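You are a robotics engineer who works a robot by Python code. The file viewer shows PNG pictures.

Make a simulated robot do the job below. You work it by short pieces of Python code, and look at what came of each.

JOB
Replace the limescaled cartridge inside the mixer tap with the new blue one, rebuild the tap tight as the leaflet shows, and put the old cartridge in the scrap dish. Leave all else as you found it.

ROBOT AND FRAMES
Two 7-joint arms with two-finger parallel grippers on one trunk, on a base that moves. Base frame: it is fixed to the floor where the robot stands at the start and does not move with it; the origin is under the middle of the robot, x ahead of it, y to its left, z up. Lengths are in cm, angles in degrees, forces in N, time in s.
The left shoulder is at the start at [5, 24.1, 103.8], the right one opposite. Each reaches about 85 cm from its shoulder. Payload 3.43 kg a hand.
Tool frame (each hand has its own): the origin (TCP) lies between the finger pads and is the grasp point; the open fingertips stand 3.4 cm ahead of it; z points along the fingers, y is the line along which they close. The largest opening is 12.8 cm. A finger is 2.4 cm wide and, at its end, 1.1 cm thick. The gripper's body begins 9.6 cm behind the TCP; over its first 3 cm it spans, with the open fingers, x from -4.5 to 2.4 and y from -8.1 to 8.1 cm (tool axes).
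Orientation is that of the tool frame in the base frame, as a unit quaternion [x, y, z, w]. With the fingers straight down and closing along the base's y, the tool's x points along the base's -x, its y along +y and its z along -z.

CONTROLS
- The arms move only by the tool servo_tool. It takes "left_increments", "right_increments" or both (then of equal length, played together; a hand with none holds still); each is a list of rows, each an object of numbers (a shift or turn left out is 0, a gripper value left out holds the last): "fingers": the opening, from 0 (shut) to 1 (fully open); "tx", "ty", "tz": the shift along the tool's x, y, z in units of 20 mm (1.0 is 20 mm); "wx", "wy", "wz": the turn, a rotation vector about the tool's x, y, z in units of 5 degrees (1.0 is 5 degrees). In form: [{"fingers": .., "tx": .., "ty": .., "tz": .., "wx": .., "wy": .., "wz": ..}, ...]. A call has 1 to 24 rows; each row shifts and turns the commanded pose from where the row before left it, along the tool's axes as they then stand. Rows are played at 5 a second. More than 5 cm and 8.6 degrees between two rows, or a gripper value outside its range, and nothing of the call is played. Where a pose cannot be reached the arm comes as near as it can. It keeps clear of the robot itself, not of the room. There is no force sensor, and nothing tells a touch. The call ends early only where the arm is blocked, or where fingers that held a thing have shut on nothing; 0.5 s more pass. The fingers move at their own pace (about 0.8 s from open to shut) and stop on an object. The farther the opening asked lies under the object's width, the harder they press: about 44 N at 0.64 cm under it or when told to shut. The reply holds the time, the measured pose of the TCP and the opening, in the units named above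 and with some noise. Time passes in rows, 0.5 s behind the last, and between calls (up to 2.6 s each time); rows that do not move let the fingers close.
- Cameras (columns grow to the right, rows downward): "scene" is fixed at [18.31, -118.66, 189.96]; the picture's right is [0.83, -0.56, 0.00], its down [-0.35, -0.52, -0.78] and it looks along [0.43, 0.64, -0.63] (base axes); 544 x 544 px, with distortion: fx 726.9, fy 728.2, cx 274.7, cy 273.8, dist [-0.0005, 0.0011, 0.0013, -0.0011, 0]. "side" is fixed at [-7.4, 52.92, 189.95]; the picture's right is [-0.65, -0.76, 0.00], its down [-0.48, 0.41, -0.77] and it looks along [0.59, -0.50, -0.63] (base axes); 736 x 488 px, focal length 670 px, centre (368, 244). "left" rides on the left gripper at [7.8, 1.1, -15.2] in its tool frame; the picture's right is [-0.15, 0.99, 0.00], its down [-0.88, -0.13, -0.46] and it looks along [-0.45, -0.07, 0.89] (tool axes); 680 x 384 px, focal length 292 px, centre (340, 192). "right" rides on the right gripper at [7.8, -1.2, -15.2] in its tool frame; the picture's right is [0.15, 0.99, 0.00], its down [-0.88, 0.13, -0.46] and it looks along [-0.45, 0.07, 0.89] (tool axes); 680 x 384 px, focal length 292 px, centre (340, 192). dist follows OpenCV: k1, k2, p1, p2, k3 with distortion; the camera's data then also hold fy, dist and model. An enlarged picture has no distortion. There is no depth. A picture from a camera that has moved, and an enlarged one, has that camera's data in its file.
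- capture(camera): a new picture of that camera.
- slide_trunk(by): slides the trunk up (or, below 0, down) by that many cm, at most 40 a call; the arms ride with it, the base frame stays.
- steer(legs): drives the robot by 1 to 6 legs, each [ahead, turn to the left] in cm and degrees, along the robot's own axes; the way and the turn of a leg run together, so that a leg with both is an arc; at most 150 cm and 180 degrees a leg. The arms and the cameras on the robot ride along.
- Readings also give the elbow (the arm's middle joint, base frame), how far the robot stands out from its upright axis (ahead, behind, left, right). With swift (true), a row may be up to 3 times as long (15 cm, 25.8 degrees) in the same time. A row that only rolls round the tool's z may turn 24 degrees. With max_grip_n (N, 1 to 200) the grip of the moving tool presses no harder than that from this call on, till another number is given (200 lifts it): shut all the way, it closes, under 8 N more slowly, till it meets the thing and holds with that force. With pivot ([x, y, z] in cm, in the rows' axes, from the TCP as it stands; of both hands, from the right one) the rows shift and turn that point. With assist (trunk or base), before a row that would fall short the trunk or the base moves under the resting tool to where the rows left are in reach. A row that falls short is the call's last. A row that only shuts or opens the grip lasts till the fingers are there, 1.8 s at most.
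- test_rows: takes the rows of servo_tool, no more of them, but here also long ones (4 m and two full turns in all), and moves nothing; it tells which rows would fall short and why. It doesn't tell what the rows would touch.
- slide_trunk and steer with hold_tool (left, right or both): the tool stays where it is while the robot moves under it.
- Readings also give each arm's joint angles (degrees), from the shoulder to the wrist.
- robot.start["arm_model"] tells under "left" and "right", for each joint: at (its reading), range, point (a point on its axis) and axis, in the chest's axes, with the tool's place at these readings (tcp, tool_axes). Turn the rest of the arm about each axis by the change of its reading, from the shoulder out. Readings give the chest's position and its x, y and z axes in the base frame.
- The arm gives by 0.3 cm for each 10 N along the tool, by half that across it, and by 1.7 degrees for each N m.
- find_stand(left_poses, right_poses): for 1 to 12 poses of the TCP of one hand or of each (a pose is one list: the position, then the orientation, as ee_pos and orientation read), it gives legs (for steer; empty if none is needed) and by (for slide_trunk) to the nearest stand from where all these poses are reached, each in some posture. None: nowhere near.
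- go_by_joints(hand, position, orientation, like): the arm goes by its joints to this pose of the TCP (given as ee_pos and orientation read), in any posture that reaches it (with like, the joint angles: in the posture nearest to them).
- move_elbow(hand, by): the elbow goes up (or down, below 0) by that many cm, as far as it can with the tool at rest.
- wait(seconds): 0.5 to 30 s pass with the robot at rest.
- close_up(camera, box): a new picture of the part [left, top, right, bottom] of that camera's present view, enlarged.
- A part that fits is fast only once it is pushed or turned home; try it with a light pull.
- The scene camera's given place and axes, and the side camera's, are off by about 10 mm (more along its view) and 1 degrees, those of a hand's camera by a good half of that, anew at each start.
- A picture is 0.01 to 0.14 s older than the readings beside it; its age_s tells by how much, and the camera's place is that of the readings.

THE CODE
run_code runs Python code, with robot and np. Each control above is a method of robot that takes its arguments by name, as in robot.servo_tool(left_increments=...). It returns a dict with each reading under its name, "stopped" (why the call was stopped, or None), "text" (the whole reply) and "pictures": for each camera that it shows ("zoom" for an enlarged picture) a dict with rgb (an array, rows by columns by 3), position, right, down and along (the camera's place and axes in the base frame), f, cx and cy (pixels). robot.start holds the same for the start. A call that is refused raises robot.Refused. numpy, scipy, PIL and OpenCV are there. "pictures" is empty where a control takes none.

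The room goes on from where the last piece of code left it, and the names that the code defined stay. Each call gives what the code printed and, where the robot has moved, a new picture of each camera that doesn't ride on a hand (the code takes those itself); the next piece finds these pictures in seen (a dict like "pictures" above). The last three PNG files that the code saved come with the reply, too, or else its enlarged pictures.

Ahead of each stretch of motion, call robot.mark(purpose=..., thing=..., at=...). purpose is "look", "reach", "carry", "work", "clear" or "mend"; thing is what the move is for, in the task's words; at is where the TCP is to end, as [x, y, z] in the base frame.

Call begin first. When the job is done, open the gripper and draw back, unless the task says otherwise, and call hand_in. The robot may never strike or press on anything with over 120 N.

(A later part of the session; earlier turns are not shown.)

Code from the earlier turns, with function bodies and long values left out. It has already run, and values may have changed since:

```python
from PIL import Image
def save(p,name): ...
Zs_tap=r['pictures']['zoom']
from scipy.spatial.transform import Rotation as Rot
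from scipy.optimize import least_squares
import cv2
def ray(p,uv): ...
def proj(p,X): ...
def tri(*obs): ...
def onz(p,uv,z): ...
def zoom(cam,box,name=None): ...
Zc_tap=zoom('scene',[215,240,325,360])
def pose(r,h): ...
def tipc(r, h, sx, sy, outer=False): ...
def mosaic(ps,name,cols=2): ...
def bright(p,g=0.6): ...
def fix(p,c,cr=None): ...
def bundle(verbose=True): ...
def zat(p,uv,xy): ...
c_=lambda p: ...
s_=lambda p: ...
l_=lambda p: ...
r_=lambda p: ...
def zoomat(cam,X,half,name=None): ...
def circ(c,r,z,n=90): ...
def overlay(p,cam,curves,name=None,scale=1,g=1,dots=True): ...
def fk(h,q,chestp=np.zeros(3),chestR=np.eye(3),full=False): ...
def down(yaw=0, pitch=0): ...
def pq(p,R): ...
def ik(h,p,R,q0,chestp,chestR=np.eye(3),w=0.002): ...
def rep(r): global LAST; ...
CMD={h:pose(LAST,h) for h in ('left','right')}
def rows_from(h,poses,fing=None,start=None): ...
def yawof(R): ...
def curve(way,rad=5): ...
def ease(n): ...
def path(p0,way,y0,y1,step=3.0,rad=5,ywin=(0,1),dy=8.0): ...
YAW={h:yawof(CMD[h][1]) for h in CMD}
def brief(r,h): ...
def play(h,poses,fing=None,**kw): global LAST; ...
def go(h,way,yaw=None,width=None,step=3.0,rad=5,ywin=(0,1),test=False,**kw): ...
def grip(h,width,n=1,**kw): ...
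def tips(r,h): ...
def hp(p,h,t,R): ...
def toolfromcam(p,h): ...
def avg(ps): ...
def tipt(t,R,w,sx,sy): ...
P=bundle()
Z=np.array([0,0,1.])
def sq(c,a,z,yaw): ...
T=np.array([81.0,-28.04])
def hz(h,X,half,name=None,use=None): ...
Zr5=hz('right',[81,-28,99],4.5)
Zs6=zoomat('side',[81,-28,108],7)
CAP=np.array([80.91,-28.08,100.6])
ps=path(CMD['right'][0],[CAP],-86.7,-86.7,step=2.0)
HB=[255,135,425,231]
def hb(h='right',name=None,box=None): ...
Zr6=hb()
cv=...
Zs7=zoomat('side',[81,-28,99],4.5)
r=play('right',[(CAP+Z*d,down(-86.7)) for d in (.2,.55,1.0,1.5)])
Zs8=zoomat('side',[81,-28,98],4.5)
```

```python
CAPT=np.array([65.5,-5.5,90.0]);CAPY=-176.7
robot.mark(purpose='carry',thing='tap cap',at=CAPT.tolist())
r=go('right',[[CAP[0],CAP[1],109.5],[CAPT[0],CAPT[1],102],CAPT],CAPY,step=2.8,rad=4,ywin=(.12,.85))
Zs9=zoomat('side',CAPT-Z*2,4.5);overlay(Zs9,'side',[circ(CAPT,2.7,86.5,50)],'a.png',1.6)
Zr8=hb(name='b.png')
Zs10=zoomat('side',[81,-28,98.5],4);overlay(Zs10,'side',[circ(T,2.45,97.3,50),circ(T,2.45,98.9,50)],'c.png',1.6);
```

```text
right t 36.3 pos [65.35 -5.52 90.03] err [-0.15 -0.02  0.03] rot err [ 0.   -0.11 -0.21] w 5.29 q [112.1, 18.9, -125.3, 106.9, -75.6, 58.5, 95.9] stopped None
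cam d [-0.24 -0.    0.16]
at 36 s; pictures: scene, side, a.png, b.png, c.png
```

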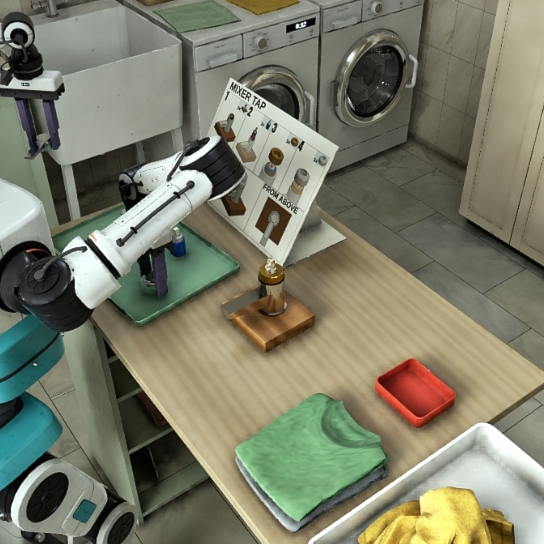

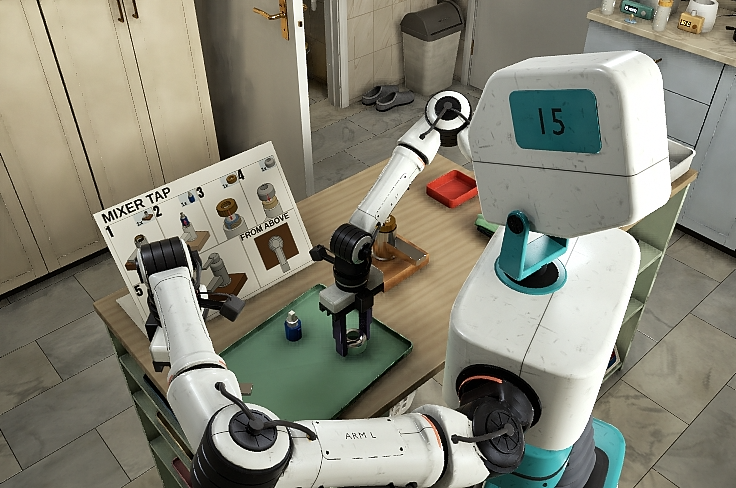

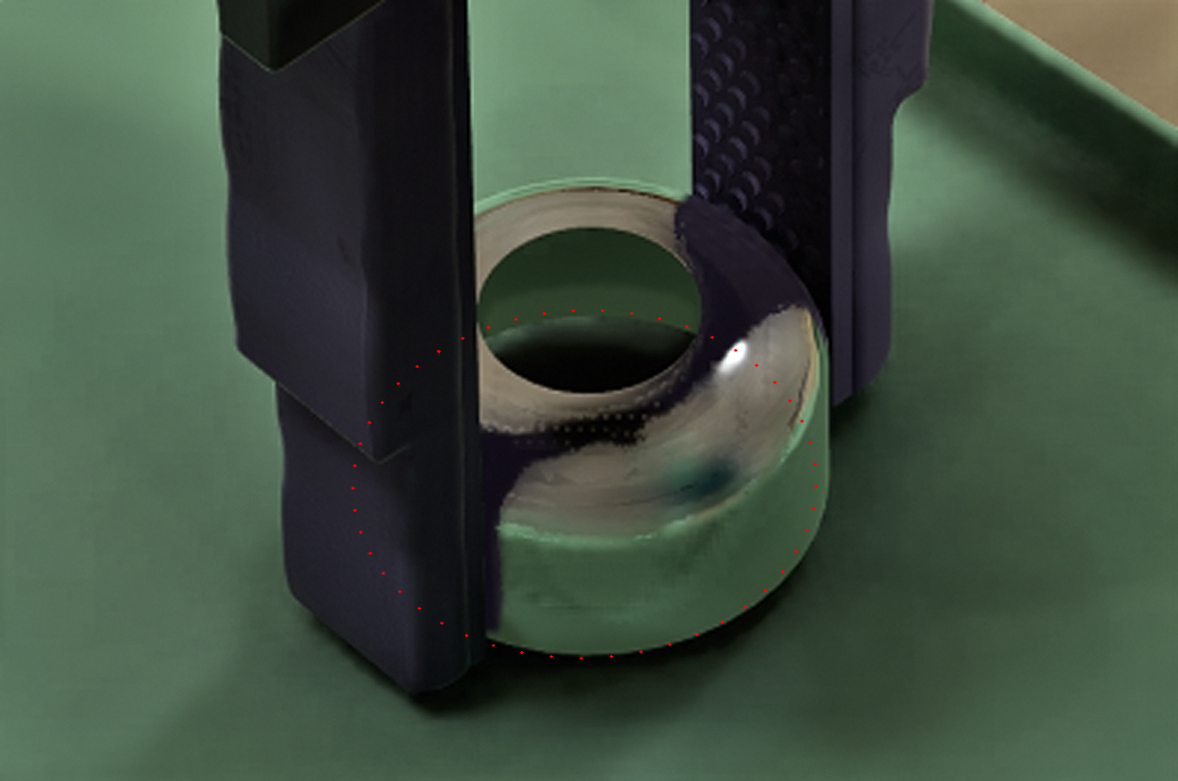

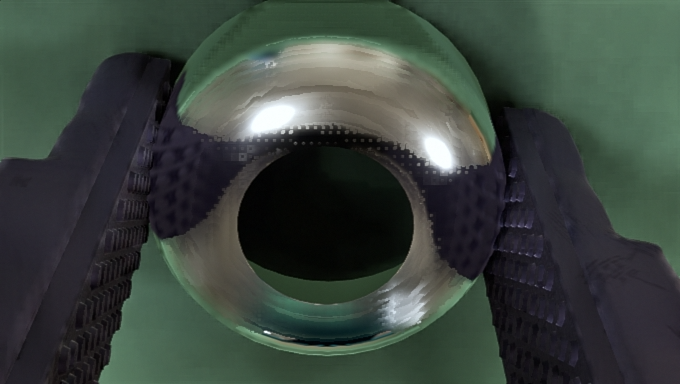

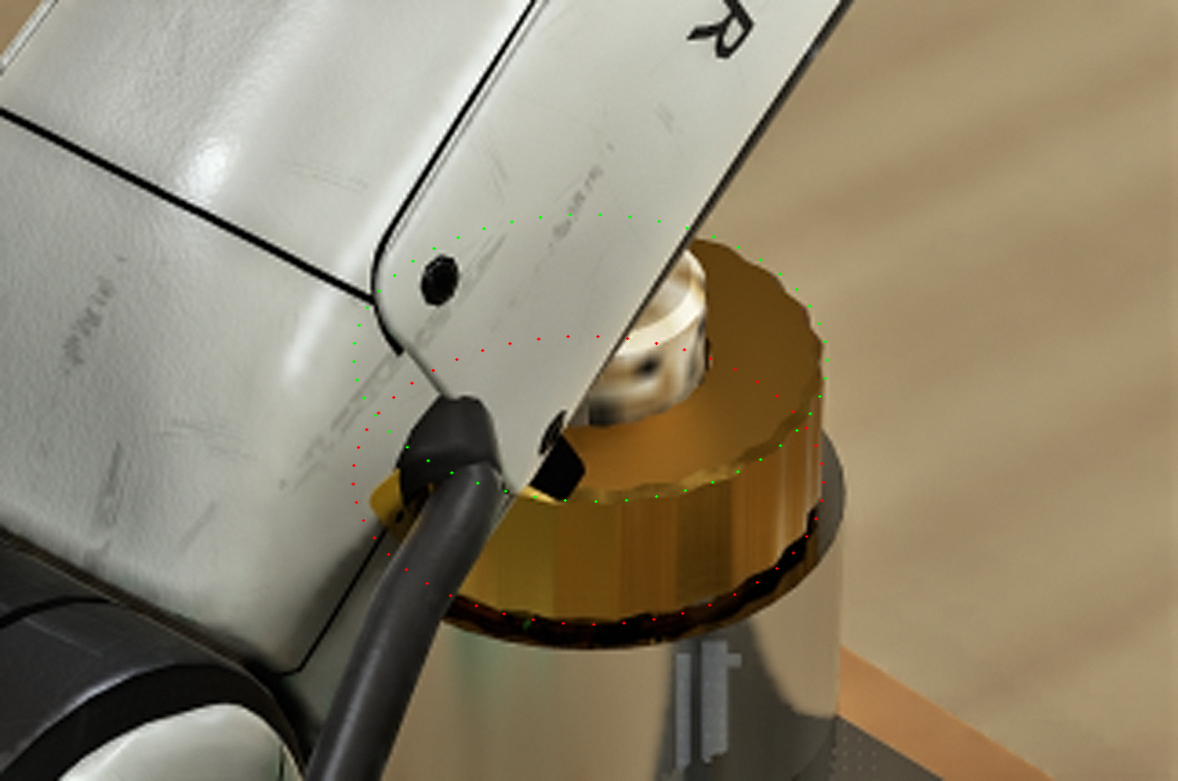

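```python
NB_c=[247,249,297,299]
Nc0=zoom('scene',NB_c);overlay(Nc0,'scene',[circ(T,2.42,97.35,50),circ(T,2.42,98.9,50)],'c.png',1.5)
robot.mark(purpose='clear',thing='tap cap',at=[65.5,-5.5,98])
grip('right',6.8)
NUT=np.array([80.97,-28.04,100.85])
robot.mark(purpose='reach',thing='brass nut',at=NUT.tolist())
r=go('right',[[CAPT[0],CAPT[1],104],[NUT[0],NUT[1],110],NUT],-284,step=3.0,rad=4.5,ywin=(.12,.9));print(r['text'])
Zr9=hb()
cv=[sq(NUT,1.0,101.62,3.3),circ(NUT,1.2,99.82,30),circ(NUT,2.42,98.9,50)]
overlay(Zr9,'right',cv,'a.png',1.6)
NB_s=[353,201,415,242]
Ns0=zoom('side',NB_s,'b.png')
```

```text
right t 36.8 pos [65.36 -5.52 90.01] err [-0.14 -0.02  0.01] rot err [ 0.   -0.11 -0.21] w 6.82 q [112.1, 18.9, -125.3, 106.9, -75.7, 58.5, 95.9] stopped None
right t 41.3 pos [ 81.01 -28.04 100.95] err [0.04 0.   0.1 ] rot err [-0.05  0.25 -0.13] w 6.82 q [124.9, 56.1, -127.2, 96.4, -72.0, 81.3, 158.4] stopped None
clock: 41.3
left_ee_pos: [58.85, 30.57, 110.15]
left_orientation: [-0.396, 0.918, 0.002, -0.001]
left_width: 4.28
left_joint angles: [125.9, 47.0, -114.1, 90.8, -66.4, 93.3, -115.7]
left_elbow: [30.03, 37.89, 131.36]
right_ee_pos: [81.01, -28.04, 100.95]
right_orientation: [-0.615, 0.789, 0.001, -0.002]
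right_width: 6.82
right_joint angles: [124.9, 56.1, -127.2, 96.4, -72.0, 81.3, 158.4]
right_elbow: [62.12, -50.95, 128.34]
right joints allow a turn about the tool's z of: [10.0, -330.0]
trunk travel left (down, up): [-35.9, 4.2]
robot x, y, heading: [24.47, -12.93, 21.7]
stands out: [53.7, 28.0, 52.7, 56.1]
chest position: [24.67, -13.18, 118.87]
chest axes: [[0.9296, 0.3687, -0.0001], [-0.3687, 0.9296, -0.0001], [0.0, 0.0001, 1.0]]
cam d [0.01 0.18 0.04]
at 41 s; pictures: scene, side, c.png, a.png, b.png
```

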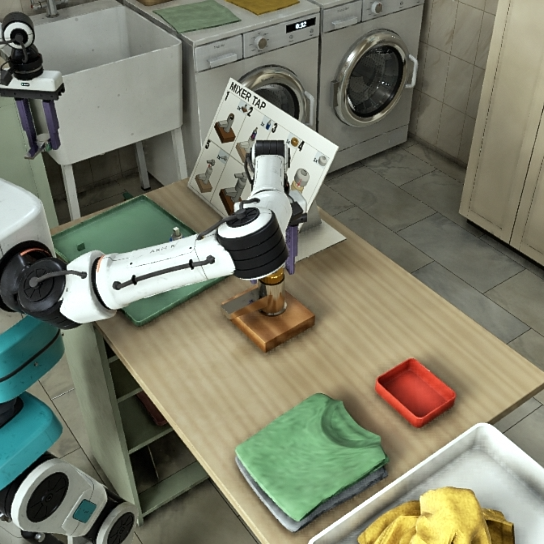

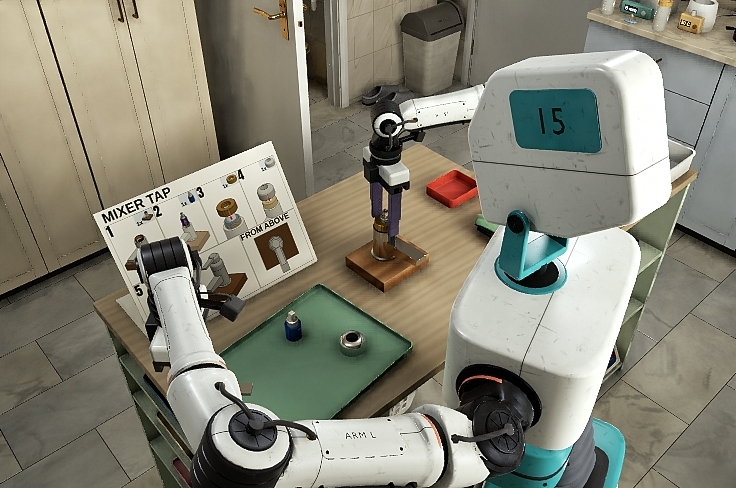

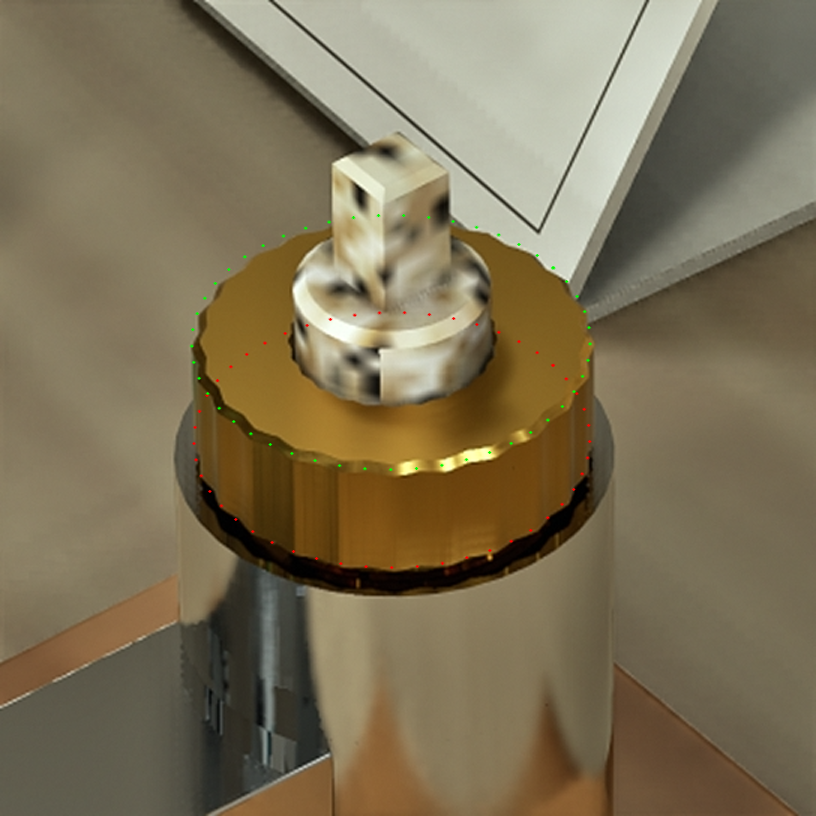

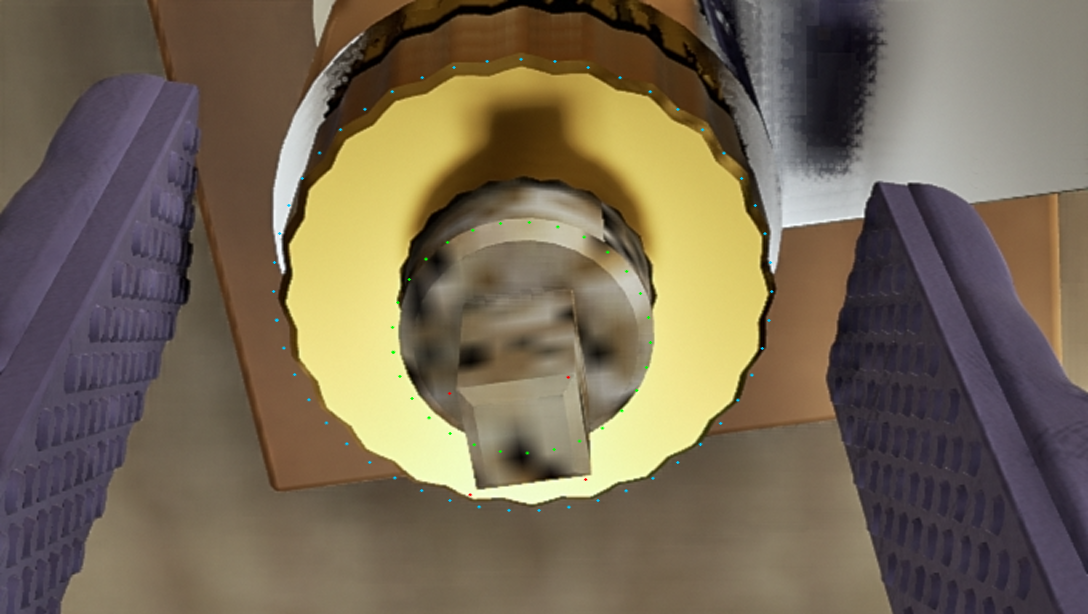

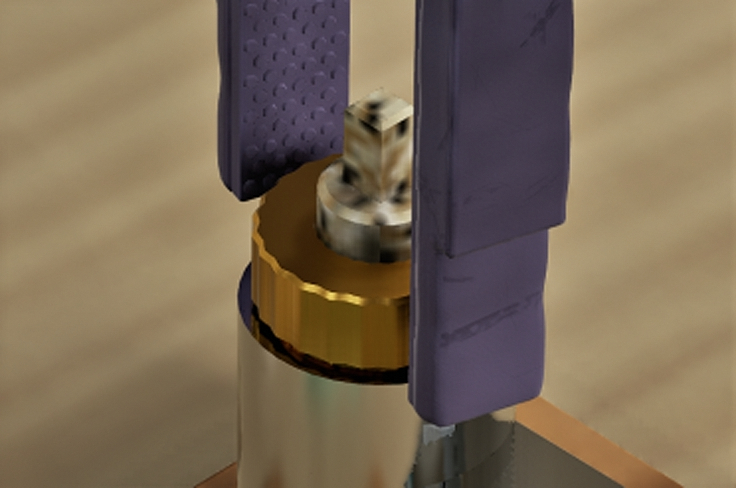

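```python
robot.mark(purpose='work',thing='brass nut',at=NUT.tolist())
NUT=np.array([80.945,-28.06,100.8])
ps=[(NUT,down(-284))]*2
r=play('right',ps,[0.5,0.0])
Zr10=hb(name='c.png')
ps=[(NUT+Z*0.3*a/360,down(-284+a)) for a in (3,9,17,25,33,40)]
r=play('right',ps);YAW['right']=-244
Zr11=hb(name='a.png')
zoom('side',[325,190,465,300],'b.png');
```

```text
right t 42.6 pos [ 80.95 -27.94 100.7 ] err [ 0.01  0.12 -0.1 ] rot err [ 0.02  0.16 -0.13] w 4.81 q [124.8, 56.2, -127.2, 96.6, -72.1, 81.1, 158.6] stopped None
cam d [-0.04  0.2   0.05]
right t 44.2 pos [ 80.91 -27.95 100.72] err [-0.03  0.11 -0.11] rot err [ 0.06  0.1  -0.01] w 4.81 q [120.3, 57.9, -120.6, 96.7, -75.0, 84.1, 119.5] stopped None
cam d [-0.05  0.17 -0.04]
at 44 s; pictures: scene, side, c.png, a.png, b.png
```

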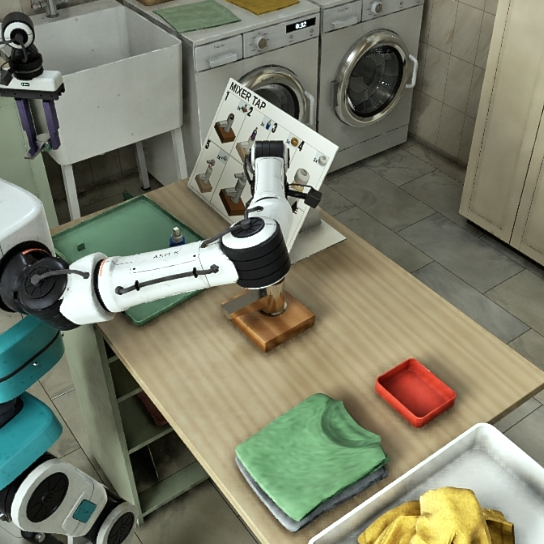

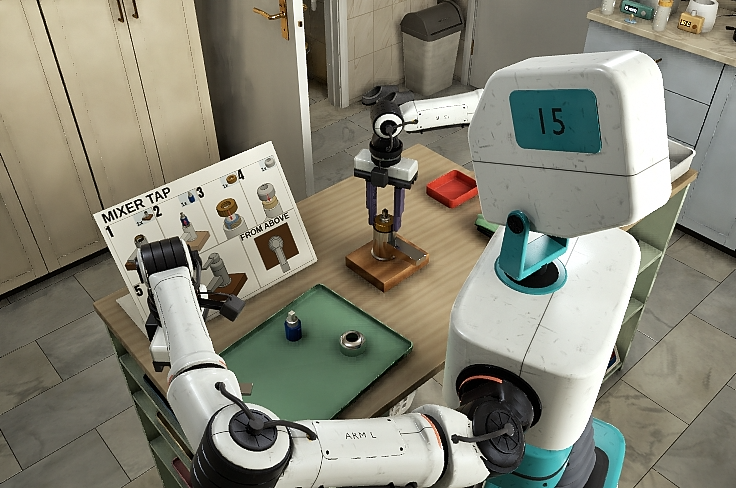

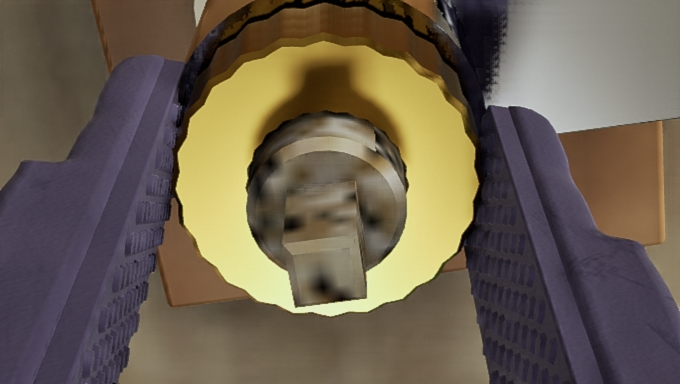

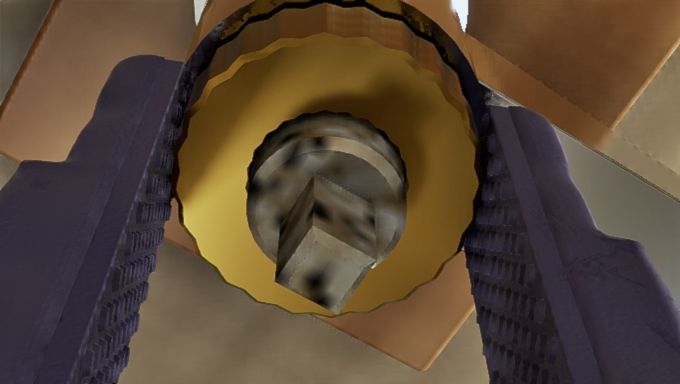

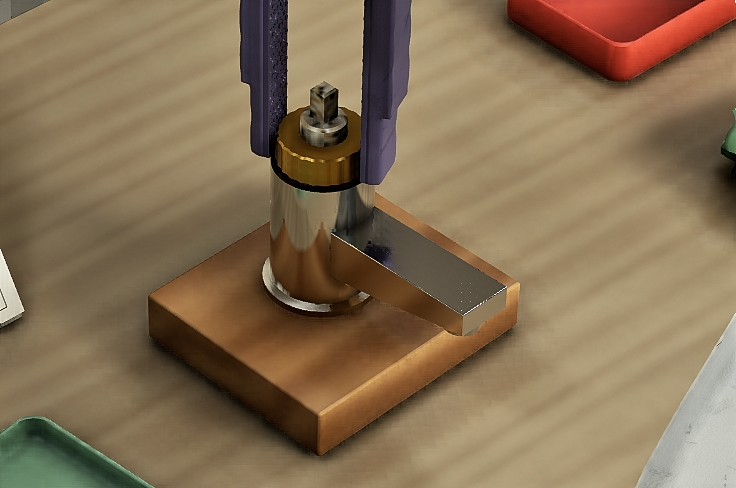

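```python
def spin_poses(p0,y0,y1,dz=0.0,vmax=18.0,pre=0.5):
    s=np.sign(y1-y0);tot=abs(y1-y0);ein=[4,8];mid=tot-24
    n=int(np.ceil(mid/vmax+0.6));w=np.ones(n)
    if n>2: w[0]=w[-1]=0.7
    st=np.r_[ein,w/w.sum()*mid,ein[::-1]];zz=np.r_[[pre*dz/2]*2,np.zeros(n),[(1-pre)*dz/2]*2]
    return [(p0+Z*z,down(y0+s*a)) for a,z in zip(np.cumsum(st),np.cumsum(zz))]
def spin(h,y1,dz=0.0,**k):
    r=play(h,spin_poses(CMD[h][0],YAW[h],y1,dz,**k))
    if not r['stopped']: YAW[h]=y1
    return r
Ns1=zoom('side',NB_s)
r=spin('right',42,dz=0.4,pre=0.55)
Zr12=hb(name='a.png')
Ns2=zoom('side',NB_s);mosaic([Ns1,Ns2],'b.png',1);print(CMD['right'][0])
```

```text
right t 48.5 pos [ 81.2  -27.88 100.95] err [ 0.26  0.18 -0.28] rot err [ 0.15 -0.07 -0.06] w 4.81 q [109.2, 60.3, -105.0, 96.9, -80.6, 90.5, -165.0] stopped None
cam d [-0.01  0.26 -0.31]
[ 80.94 -28.06 101.23]
at 49 s; pictures: scene, side, a.png, b.png
```

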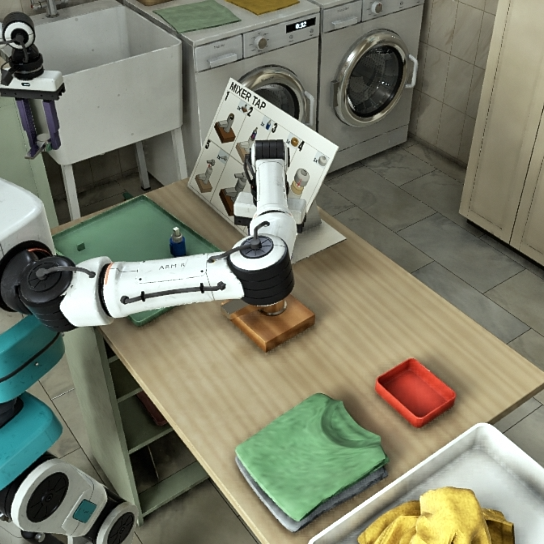

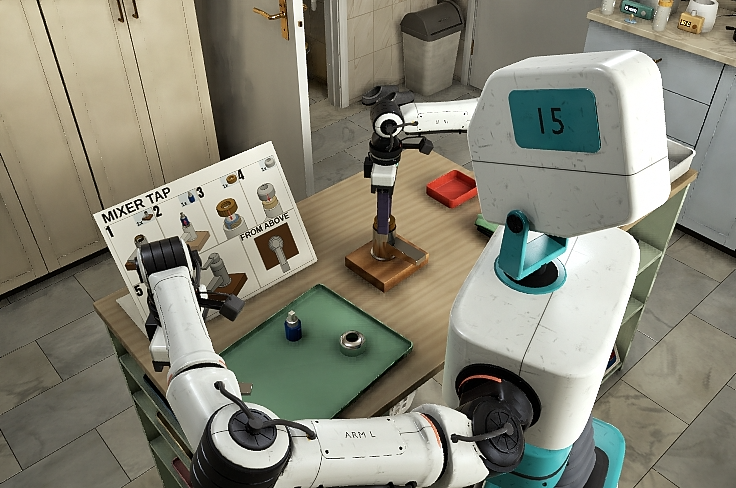

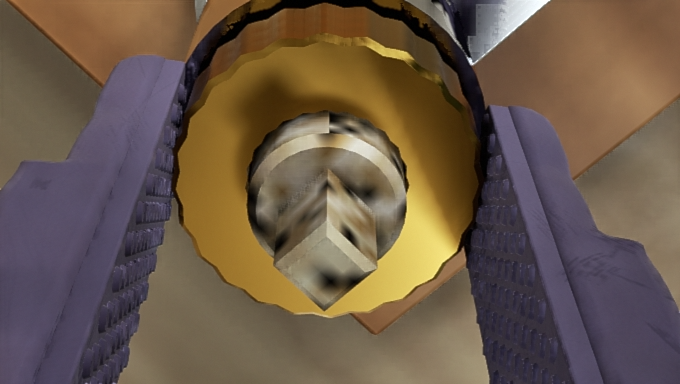

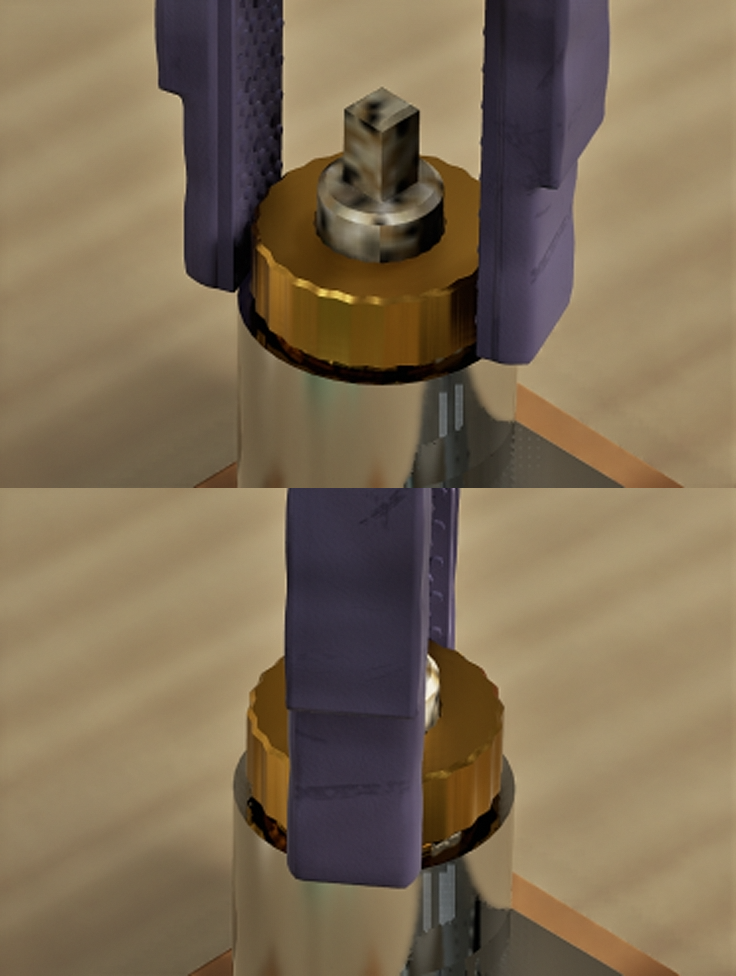

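```python
BP=np.array([P[n] for n in('board--','board-+','board++','board+-','sp+','sp-')])
Zs11=zoom('side',[325,190,465,300]);overlay(Zs11,'side',[BP],'a.png',1.5)
Zc11=zoom('scene',[215,240,325,360]);overlay(Zc11,'scene',[BP],'b.png',1.5)
Zr13=hb(box=[180,20,500,230]);overlay(Zr13,'right',[BP],'c.png',1.5);
```

```text
cam d [-0.01  0.26 -0.31]
at 49 s; pictures: a.png, b.png, c.png
```

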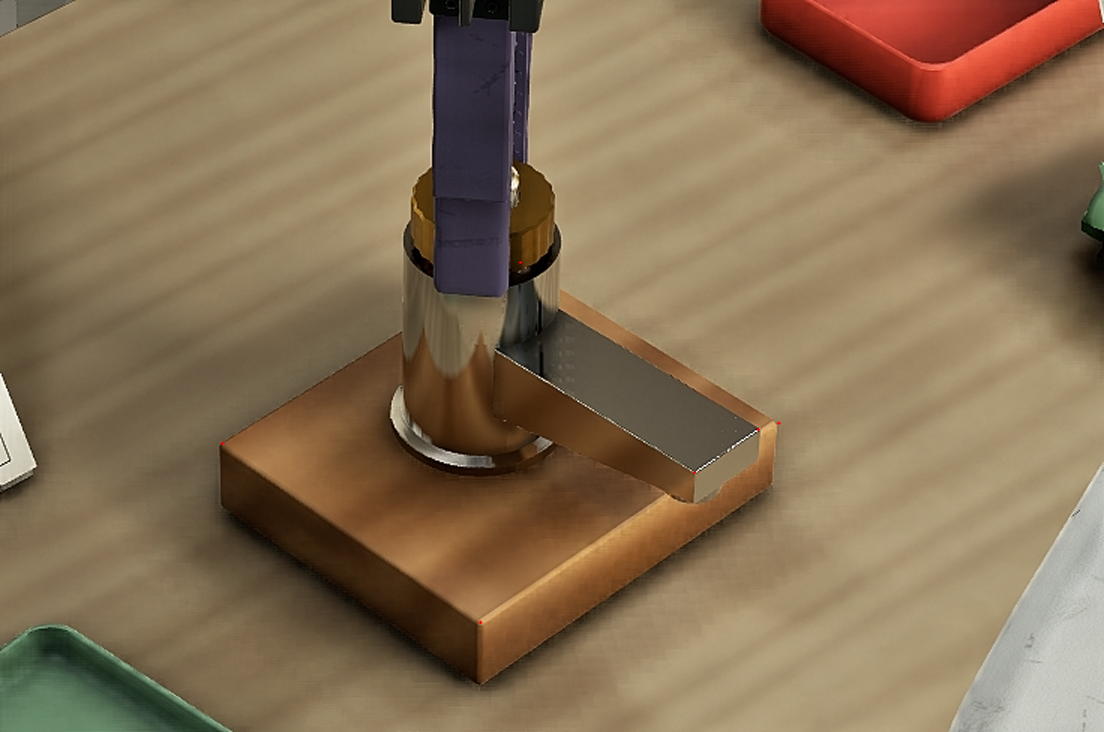

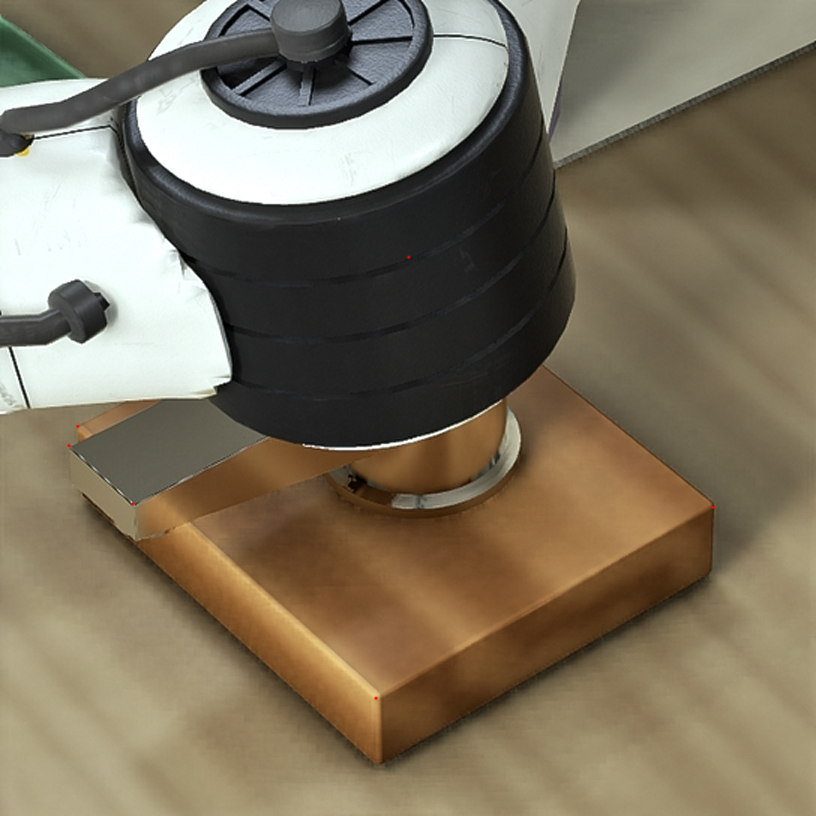

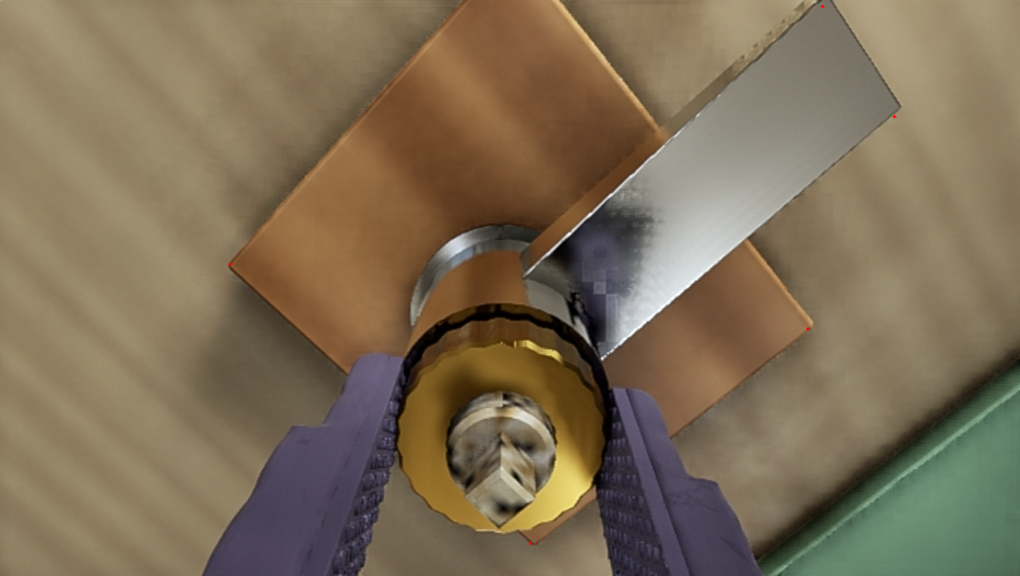

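```python
def gray(p): return cv2.cvtColor(np.asarray(p['rgb']).astype(np.uint8),cv2.COLOR_RGB2GRAY)
def ana(a,b,name,s=1.5):
    im=np.stack([gray(a),gray(b),gray(b)],-1);Image.fromarray(cv2.resize(im,None,fx=s,fy=s,interpolation=cv2.INTER_CUBIC)).save(name)
def shift(a,b,uv,h=18,m=14):
    f=lambda p:cv2.GaussianBlur(gray(p).astype(np.float32),(0,0),1.0)
    A,B=f(a),f(b);u,v=uv
    res=cv2.matchTemplate(B[v-h-m:v+h+m,u-h-m:u+h+m],A[v-h:v+h,u-h:u+h],cv2.TM_CCOEFF_NORMED)
    res=cv2.resize(res,None,fx=10,fy=10,interpolation=cv2.INTER_CUBIC);j,i=np.unravel_index(res.argmax(),res.shape)
    return np.array([(i+.5)/10-.5-m,(j+.5)/10-.5-m,res.max()])
ana(Ns1,Ns2,'a.png');ana(Zs_tap,Zs11,'b.png')
print([(k,Ns1[k],Ns2[k]) for k in('f','cx','cy')])
for uv in [(148,296),(320,414),(320,452),(520,283),(463,315),(266,275)]: print(uv,shift(Zs_tap,Zs11,uv))
for uv in [(251,464),(251,508),(475,338),(473,385),(89,335),(347,300)]: print(uv,shift(Zc_tap,Zc11,uv))
```

```text
[('f', 7958.1, 7958.1), ('cx', 178.1, 178.1), ('cy', 511.1, 511.1)]
(148, 296) [-1.45  0.85  0.98]
(320, 414) [0.65 0.25 1.  ]
(320, 452) [ 0.95 -0.15  1.  ]
(520, 283) [-1.35 -0.75  0.87]
(463, 315) [ 0.45 -0.45  0.98]
(266, 275) [-1.75  0.35  1.  ]
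(251, 464) [ 1.75 -1.45  0.99]
(251, 508) [ 2.55 -0.95  0.98]
(475, 338) [ 0.45 -3.35  0.99]
(473, 385) [ 0.25 -2.85  0.99]
(89, 335) [2.45 1.65 0.87]
(347, 300) [-0.45 -1.55  1.  ]
at 49 s; pictures: a.png, b.png
```

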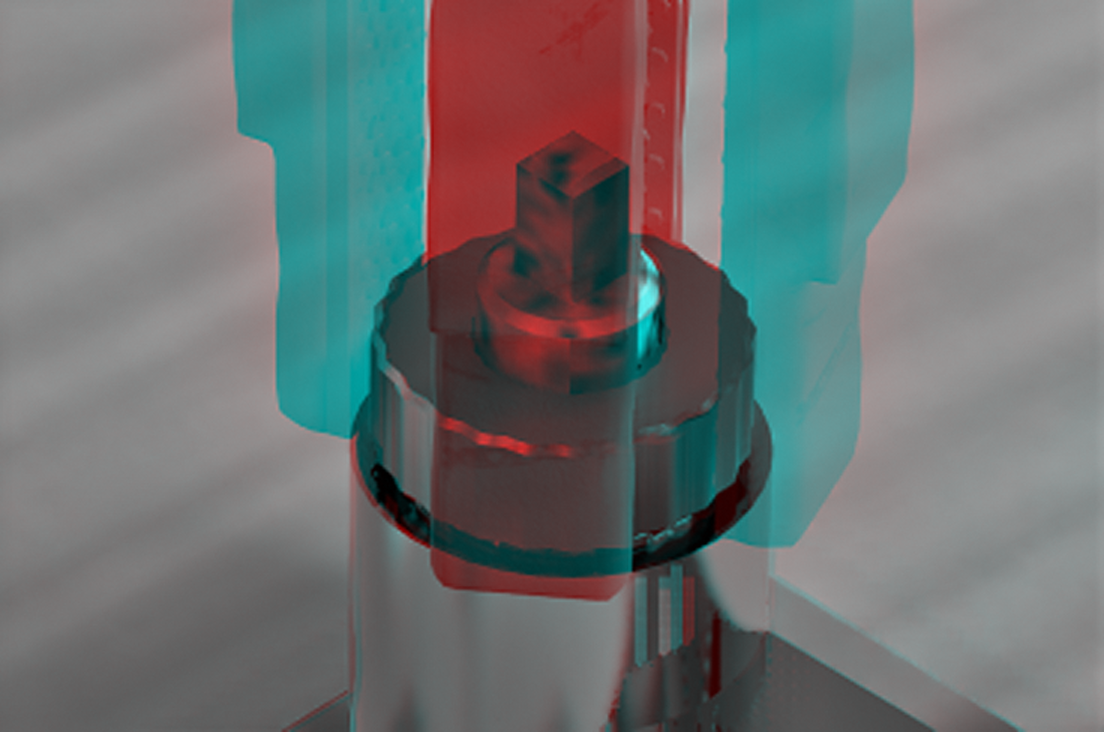

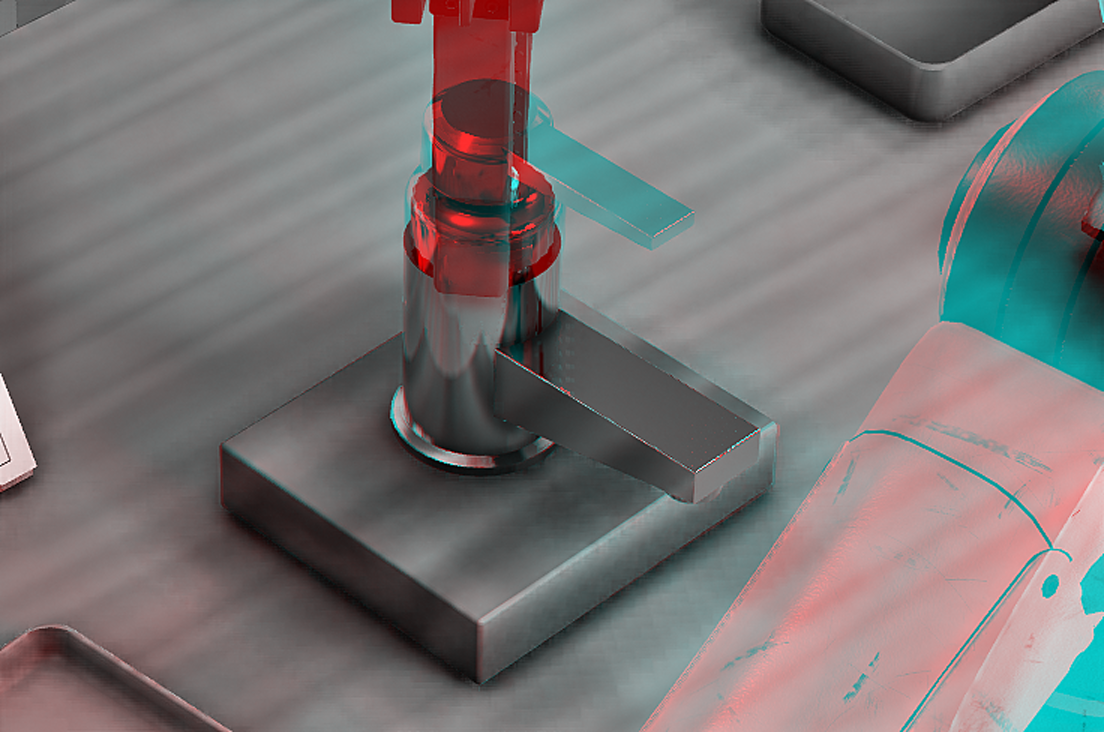

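```python
def spin_poses(p0,y0,y1,dz=0.0,vmax=18.0,pre=0.5):
    dv=Z*dz if np.isscalar(dz) else np.asarray(dz)
    s=np.sign(y1-y0);tot=abs(y1-y0);ein=[4,8];mid=tot-24
    n=int(np.ceil(mid/vmax+0.6));w=np.ones(n)
    if n>2: w[0]=w[-1]=0.7
    st=np.r_[ein,w/w.sum()*mid,ein[::-1]];zz=np.r_[[pre/2]*2,np.zeros(n),[(1-pre)/2]*2]
    return [(p0+dv*z,down(y0+s*a)) for a,z in zip(np.cumsum(st),np.cumsum(zz))]
def rewind(y1,to):
    ps=spin_poses(CMD['right'][0],YAW['right'],y1,np.asarray(to)-CMD['right'][0],vmax=23.5)
    ps=[CMD['right']]+ps+[ps[-1]]
    r=play('right',ps,[6.4/12.8]+[None]*(len(ps)-2)+[0.0]);YAW['right']=y1;return r
robot.mark(purpose='work',thing='brass nut',at=[81,-28,101.3])
r=rewind(-288,[80.98,-28.03,100.93])
Zr14=hb(name='c.png');Ns3=zoom('side',NB_s)
assert not r['stopped']
r=spin('right',42,dz=0.38,pre=0.5)
Zr15=hb(name='a.png')
Ns4=zoom('side',NB_s);mosaic([Ns3,Ns4],'b.png',2);print(CMD['right'][0])
```

```text
right t 54.2 pos [ 80.94 -28.2  101.01] err [-0.04 -0.17  0.08] rot err [ 0.07 -0.09 -0.3 ] w 4.81 q [122.3, 57.5, -122.8, 96.9, -74.1, 83.4, 163.4] stopped None
cam d [ 0.06 -0.    0.17]
right t 59.0 pos [ 80.93 -28.   101.23] err [-0.05  0.03 -0.08] rot err [-0.38  0.35  0.2 ] w 4.81 q [109.6, 60.1, -105.5, 96.6, -80.3, 90.9, -165.3] stopped None
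cam d [-0.1  -0.07 -0.17]
[ 80.98 -28.03 101.31]
at 59 s; pictures: scene, side, c.png, a.png, b.png
```

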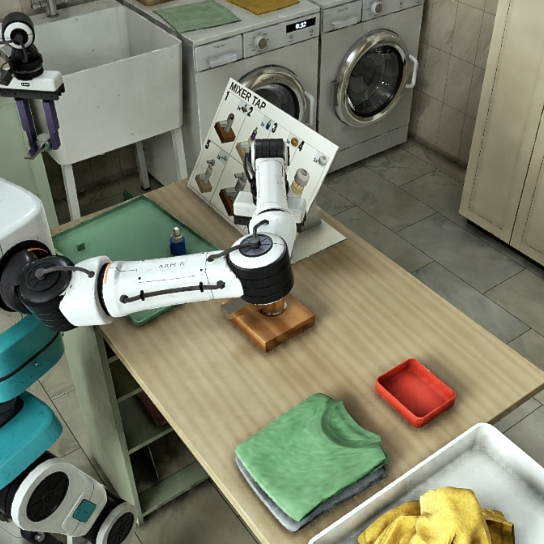

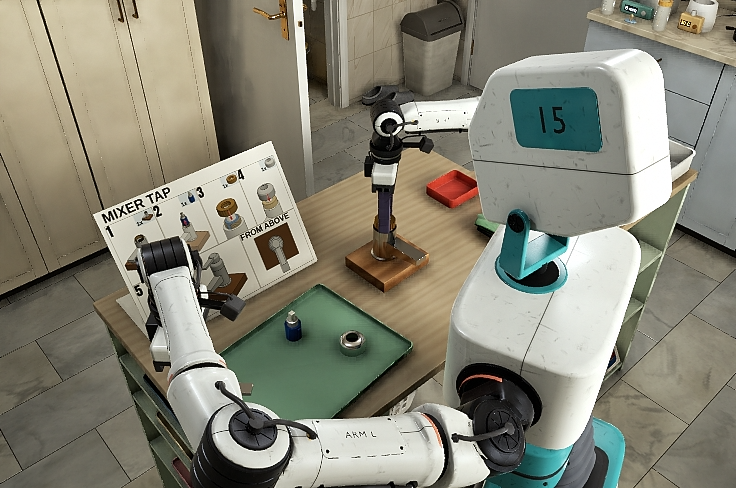

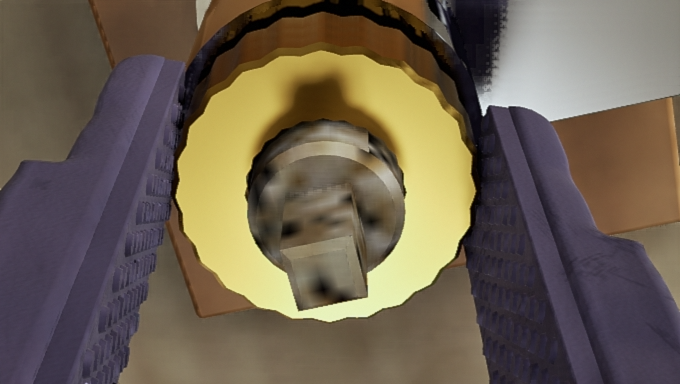

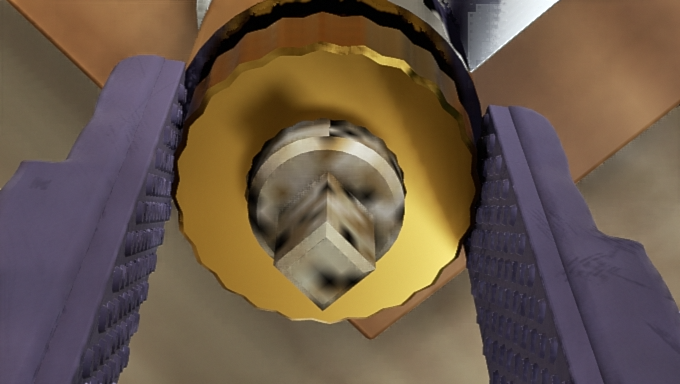

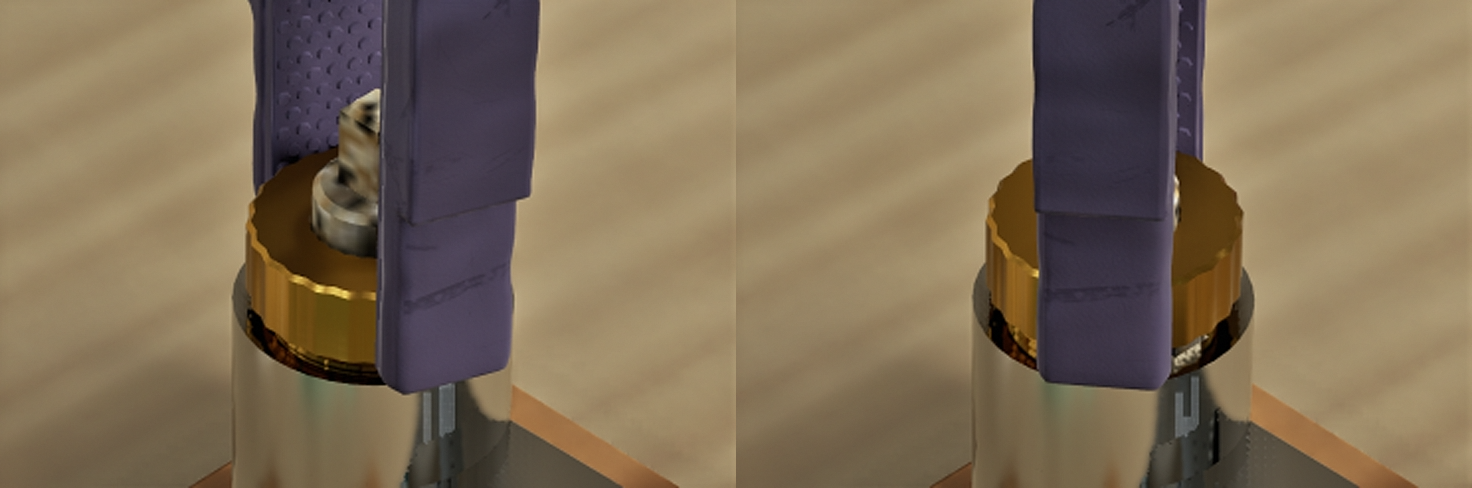

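```python
zb=86.24
FEAT=[('side',(148,296),P['board++']),('side',(320,414),P['board-+']),('side',(320,452),np.r_[P['board-+'][:2],zb]),('side',(150,335),np.r_[P['board++'][:2],zb]),('side',(520,283),P['board--']),('side',(463,315),P['sp+']),('side',(503,287),P['sp-']),
('scene',(251,464),P['board--']),('scene',(251,508),np.r_[P['board--'][:2],zb]),('scene',(475,338),P['board+-']),('scene',(473,385),np.r_[P['board+-'][:2],zb]),('scene',(89,335),P['sp-']),('scene',(48,300),P['sp+'])]
def tappose(show=False):
    now={'side':zoom('side',[325,190,465,300]),'scene':zoom('scene',[215,240,325,360])};ref={'side':Zs_tap,'scene':Zc_tap}
    ob=[(c,X,shift(ref[c],now[c],uv,m=24 if uv[1]<440 else 14)) for c,uv,X in FEAT]
    if show:
        for o in ob: print(o)
    ob=[o for o in ob if o[2][2]>0.85];c0=np.array([81,-28.04,zb])
    def f(v):
        R=Rot.from_rotvec(np.radians(v[3:]))
        return np.concatenate([proj(fix(ref[c],c),c0+v[:3]+R.apply(X-c0))-proj(fix(ref[c],c),X)-s[:2] for c,X,s in ob]+[v*0.02])
    s=least_squares(f,np.zeros(6),loss='soft_l1');print('tap shift',s.x[:3],'turn',s.x[3:],'n',len(ob),'rms',round(float(np.sqrt(np.mean(s.fun**2))),2))
    return s.x,now
v,now=tappose(True);ana(Zs_tap,now['side'],'a.png');ana(Zc_tap,now['scene'],'b.png');ana(Ns2,Ns4,'c.png')
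```

```text
('side', array([ 86.04, -20.34,  89.05]), array([0.25, 0.55, 0.99]))
('side', array([ 73.23, -21.06,  89.05]), array([0.45, 0.35, 1.  ]))
('side', array([ 73.23, -21.06,  86.24]), array([ 0.45, -0.35,  1.  ]))
('side', array([ 86.04, -20.34,  86.24]), array([-0.25,  0.75,  0.99]))
('side', array([ 74.08, -35.91,  89.06]), array([-0.35,  0.15,  0.88]))
('side', array([ 69.53, -27.08,  94.7 ]), array([ 0.35, -0.25,  1.  ]))
('side', array([ 69.72, -30.21,  94.71]), array([-0.35,  0.15,  0.96]))
('scene', array([ 74.08, -35.91,  89.06]), array([-0.35, -0.35,  0.99]))
('scene', array([ 74.08, -35.91,  86.24]), array([-0.35, -0.25,  0.98]))
('scene', array([ 86.86, -35.15,  89.06]), array([ 0.15, -0.55,  0.99]))
('scene', array([ 86.86, -35.15,  86.24]), array([-0.35, -0.65,  1.  ]))
('scene', array([ 69.72, -30.21,  94.71]), array([1.25, 1.55, 0.86]))
('scene', array([ 69.53, -27.08,  94.7 ]), array([0.15, 0.05, 0.97]))
tap shift [-0.01  0.03 -0.  ] turn [0.1  0.02 0.18] n 13 rms 0.39
at 59 s; pictures: a.png, b.png, c.png
```

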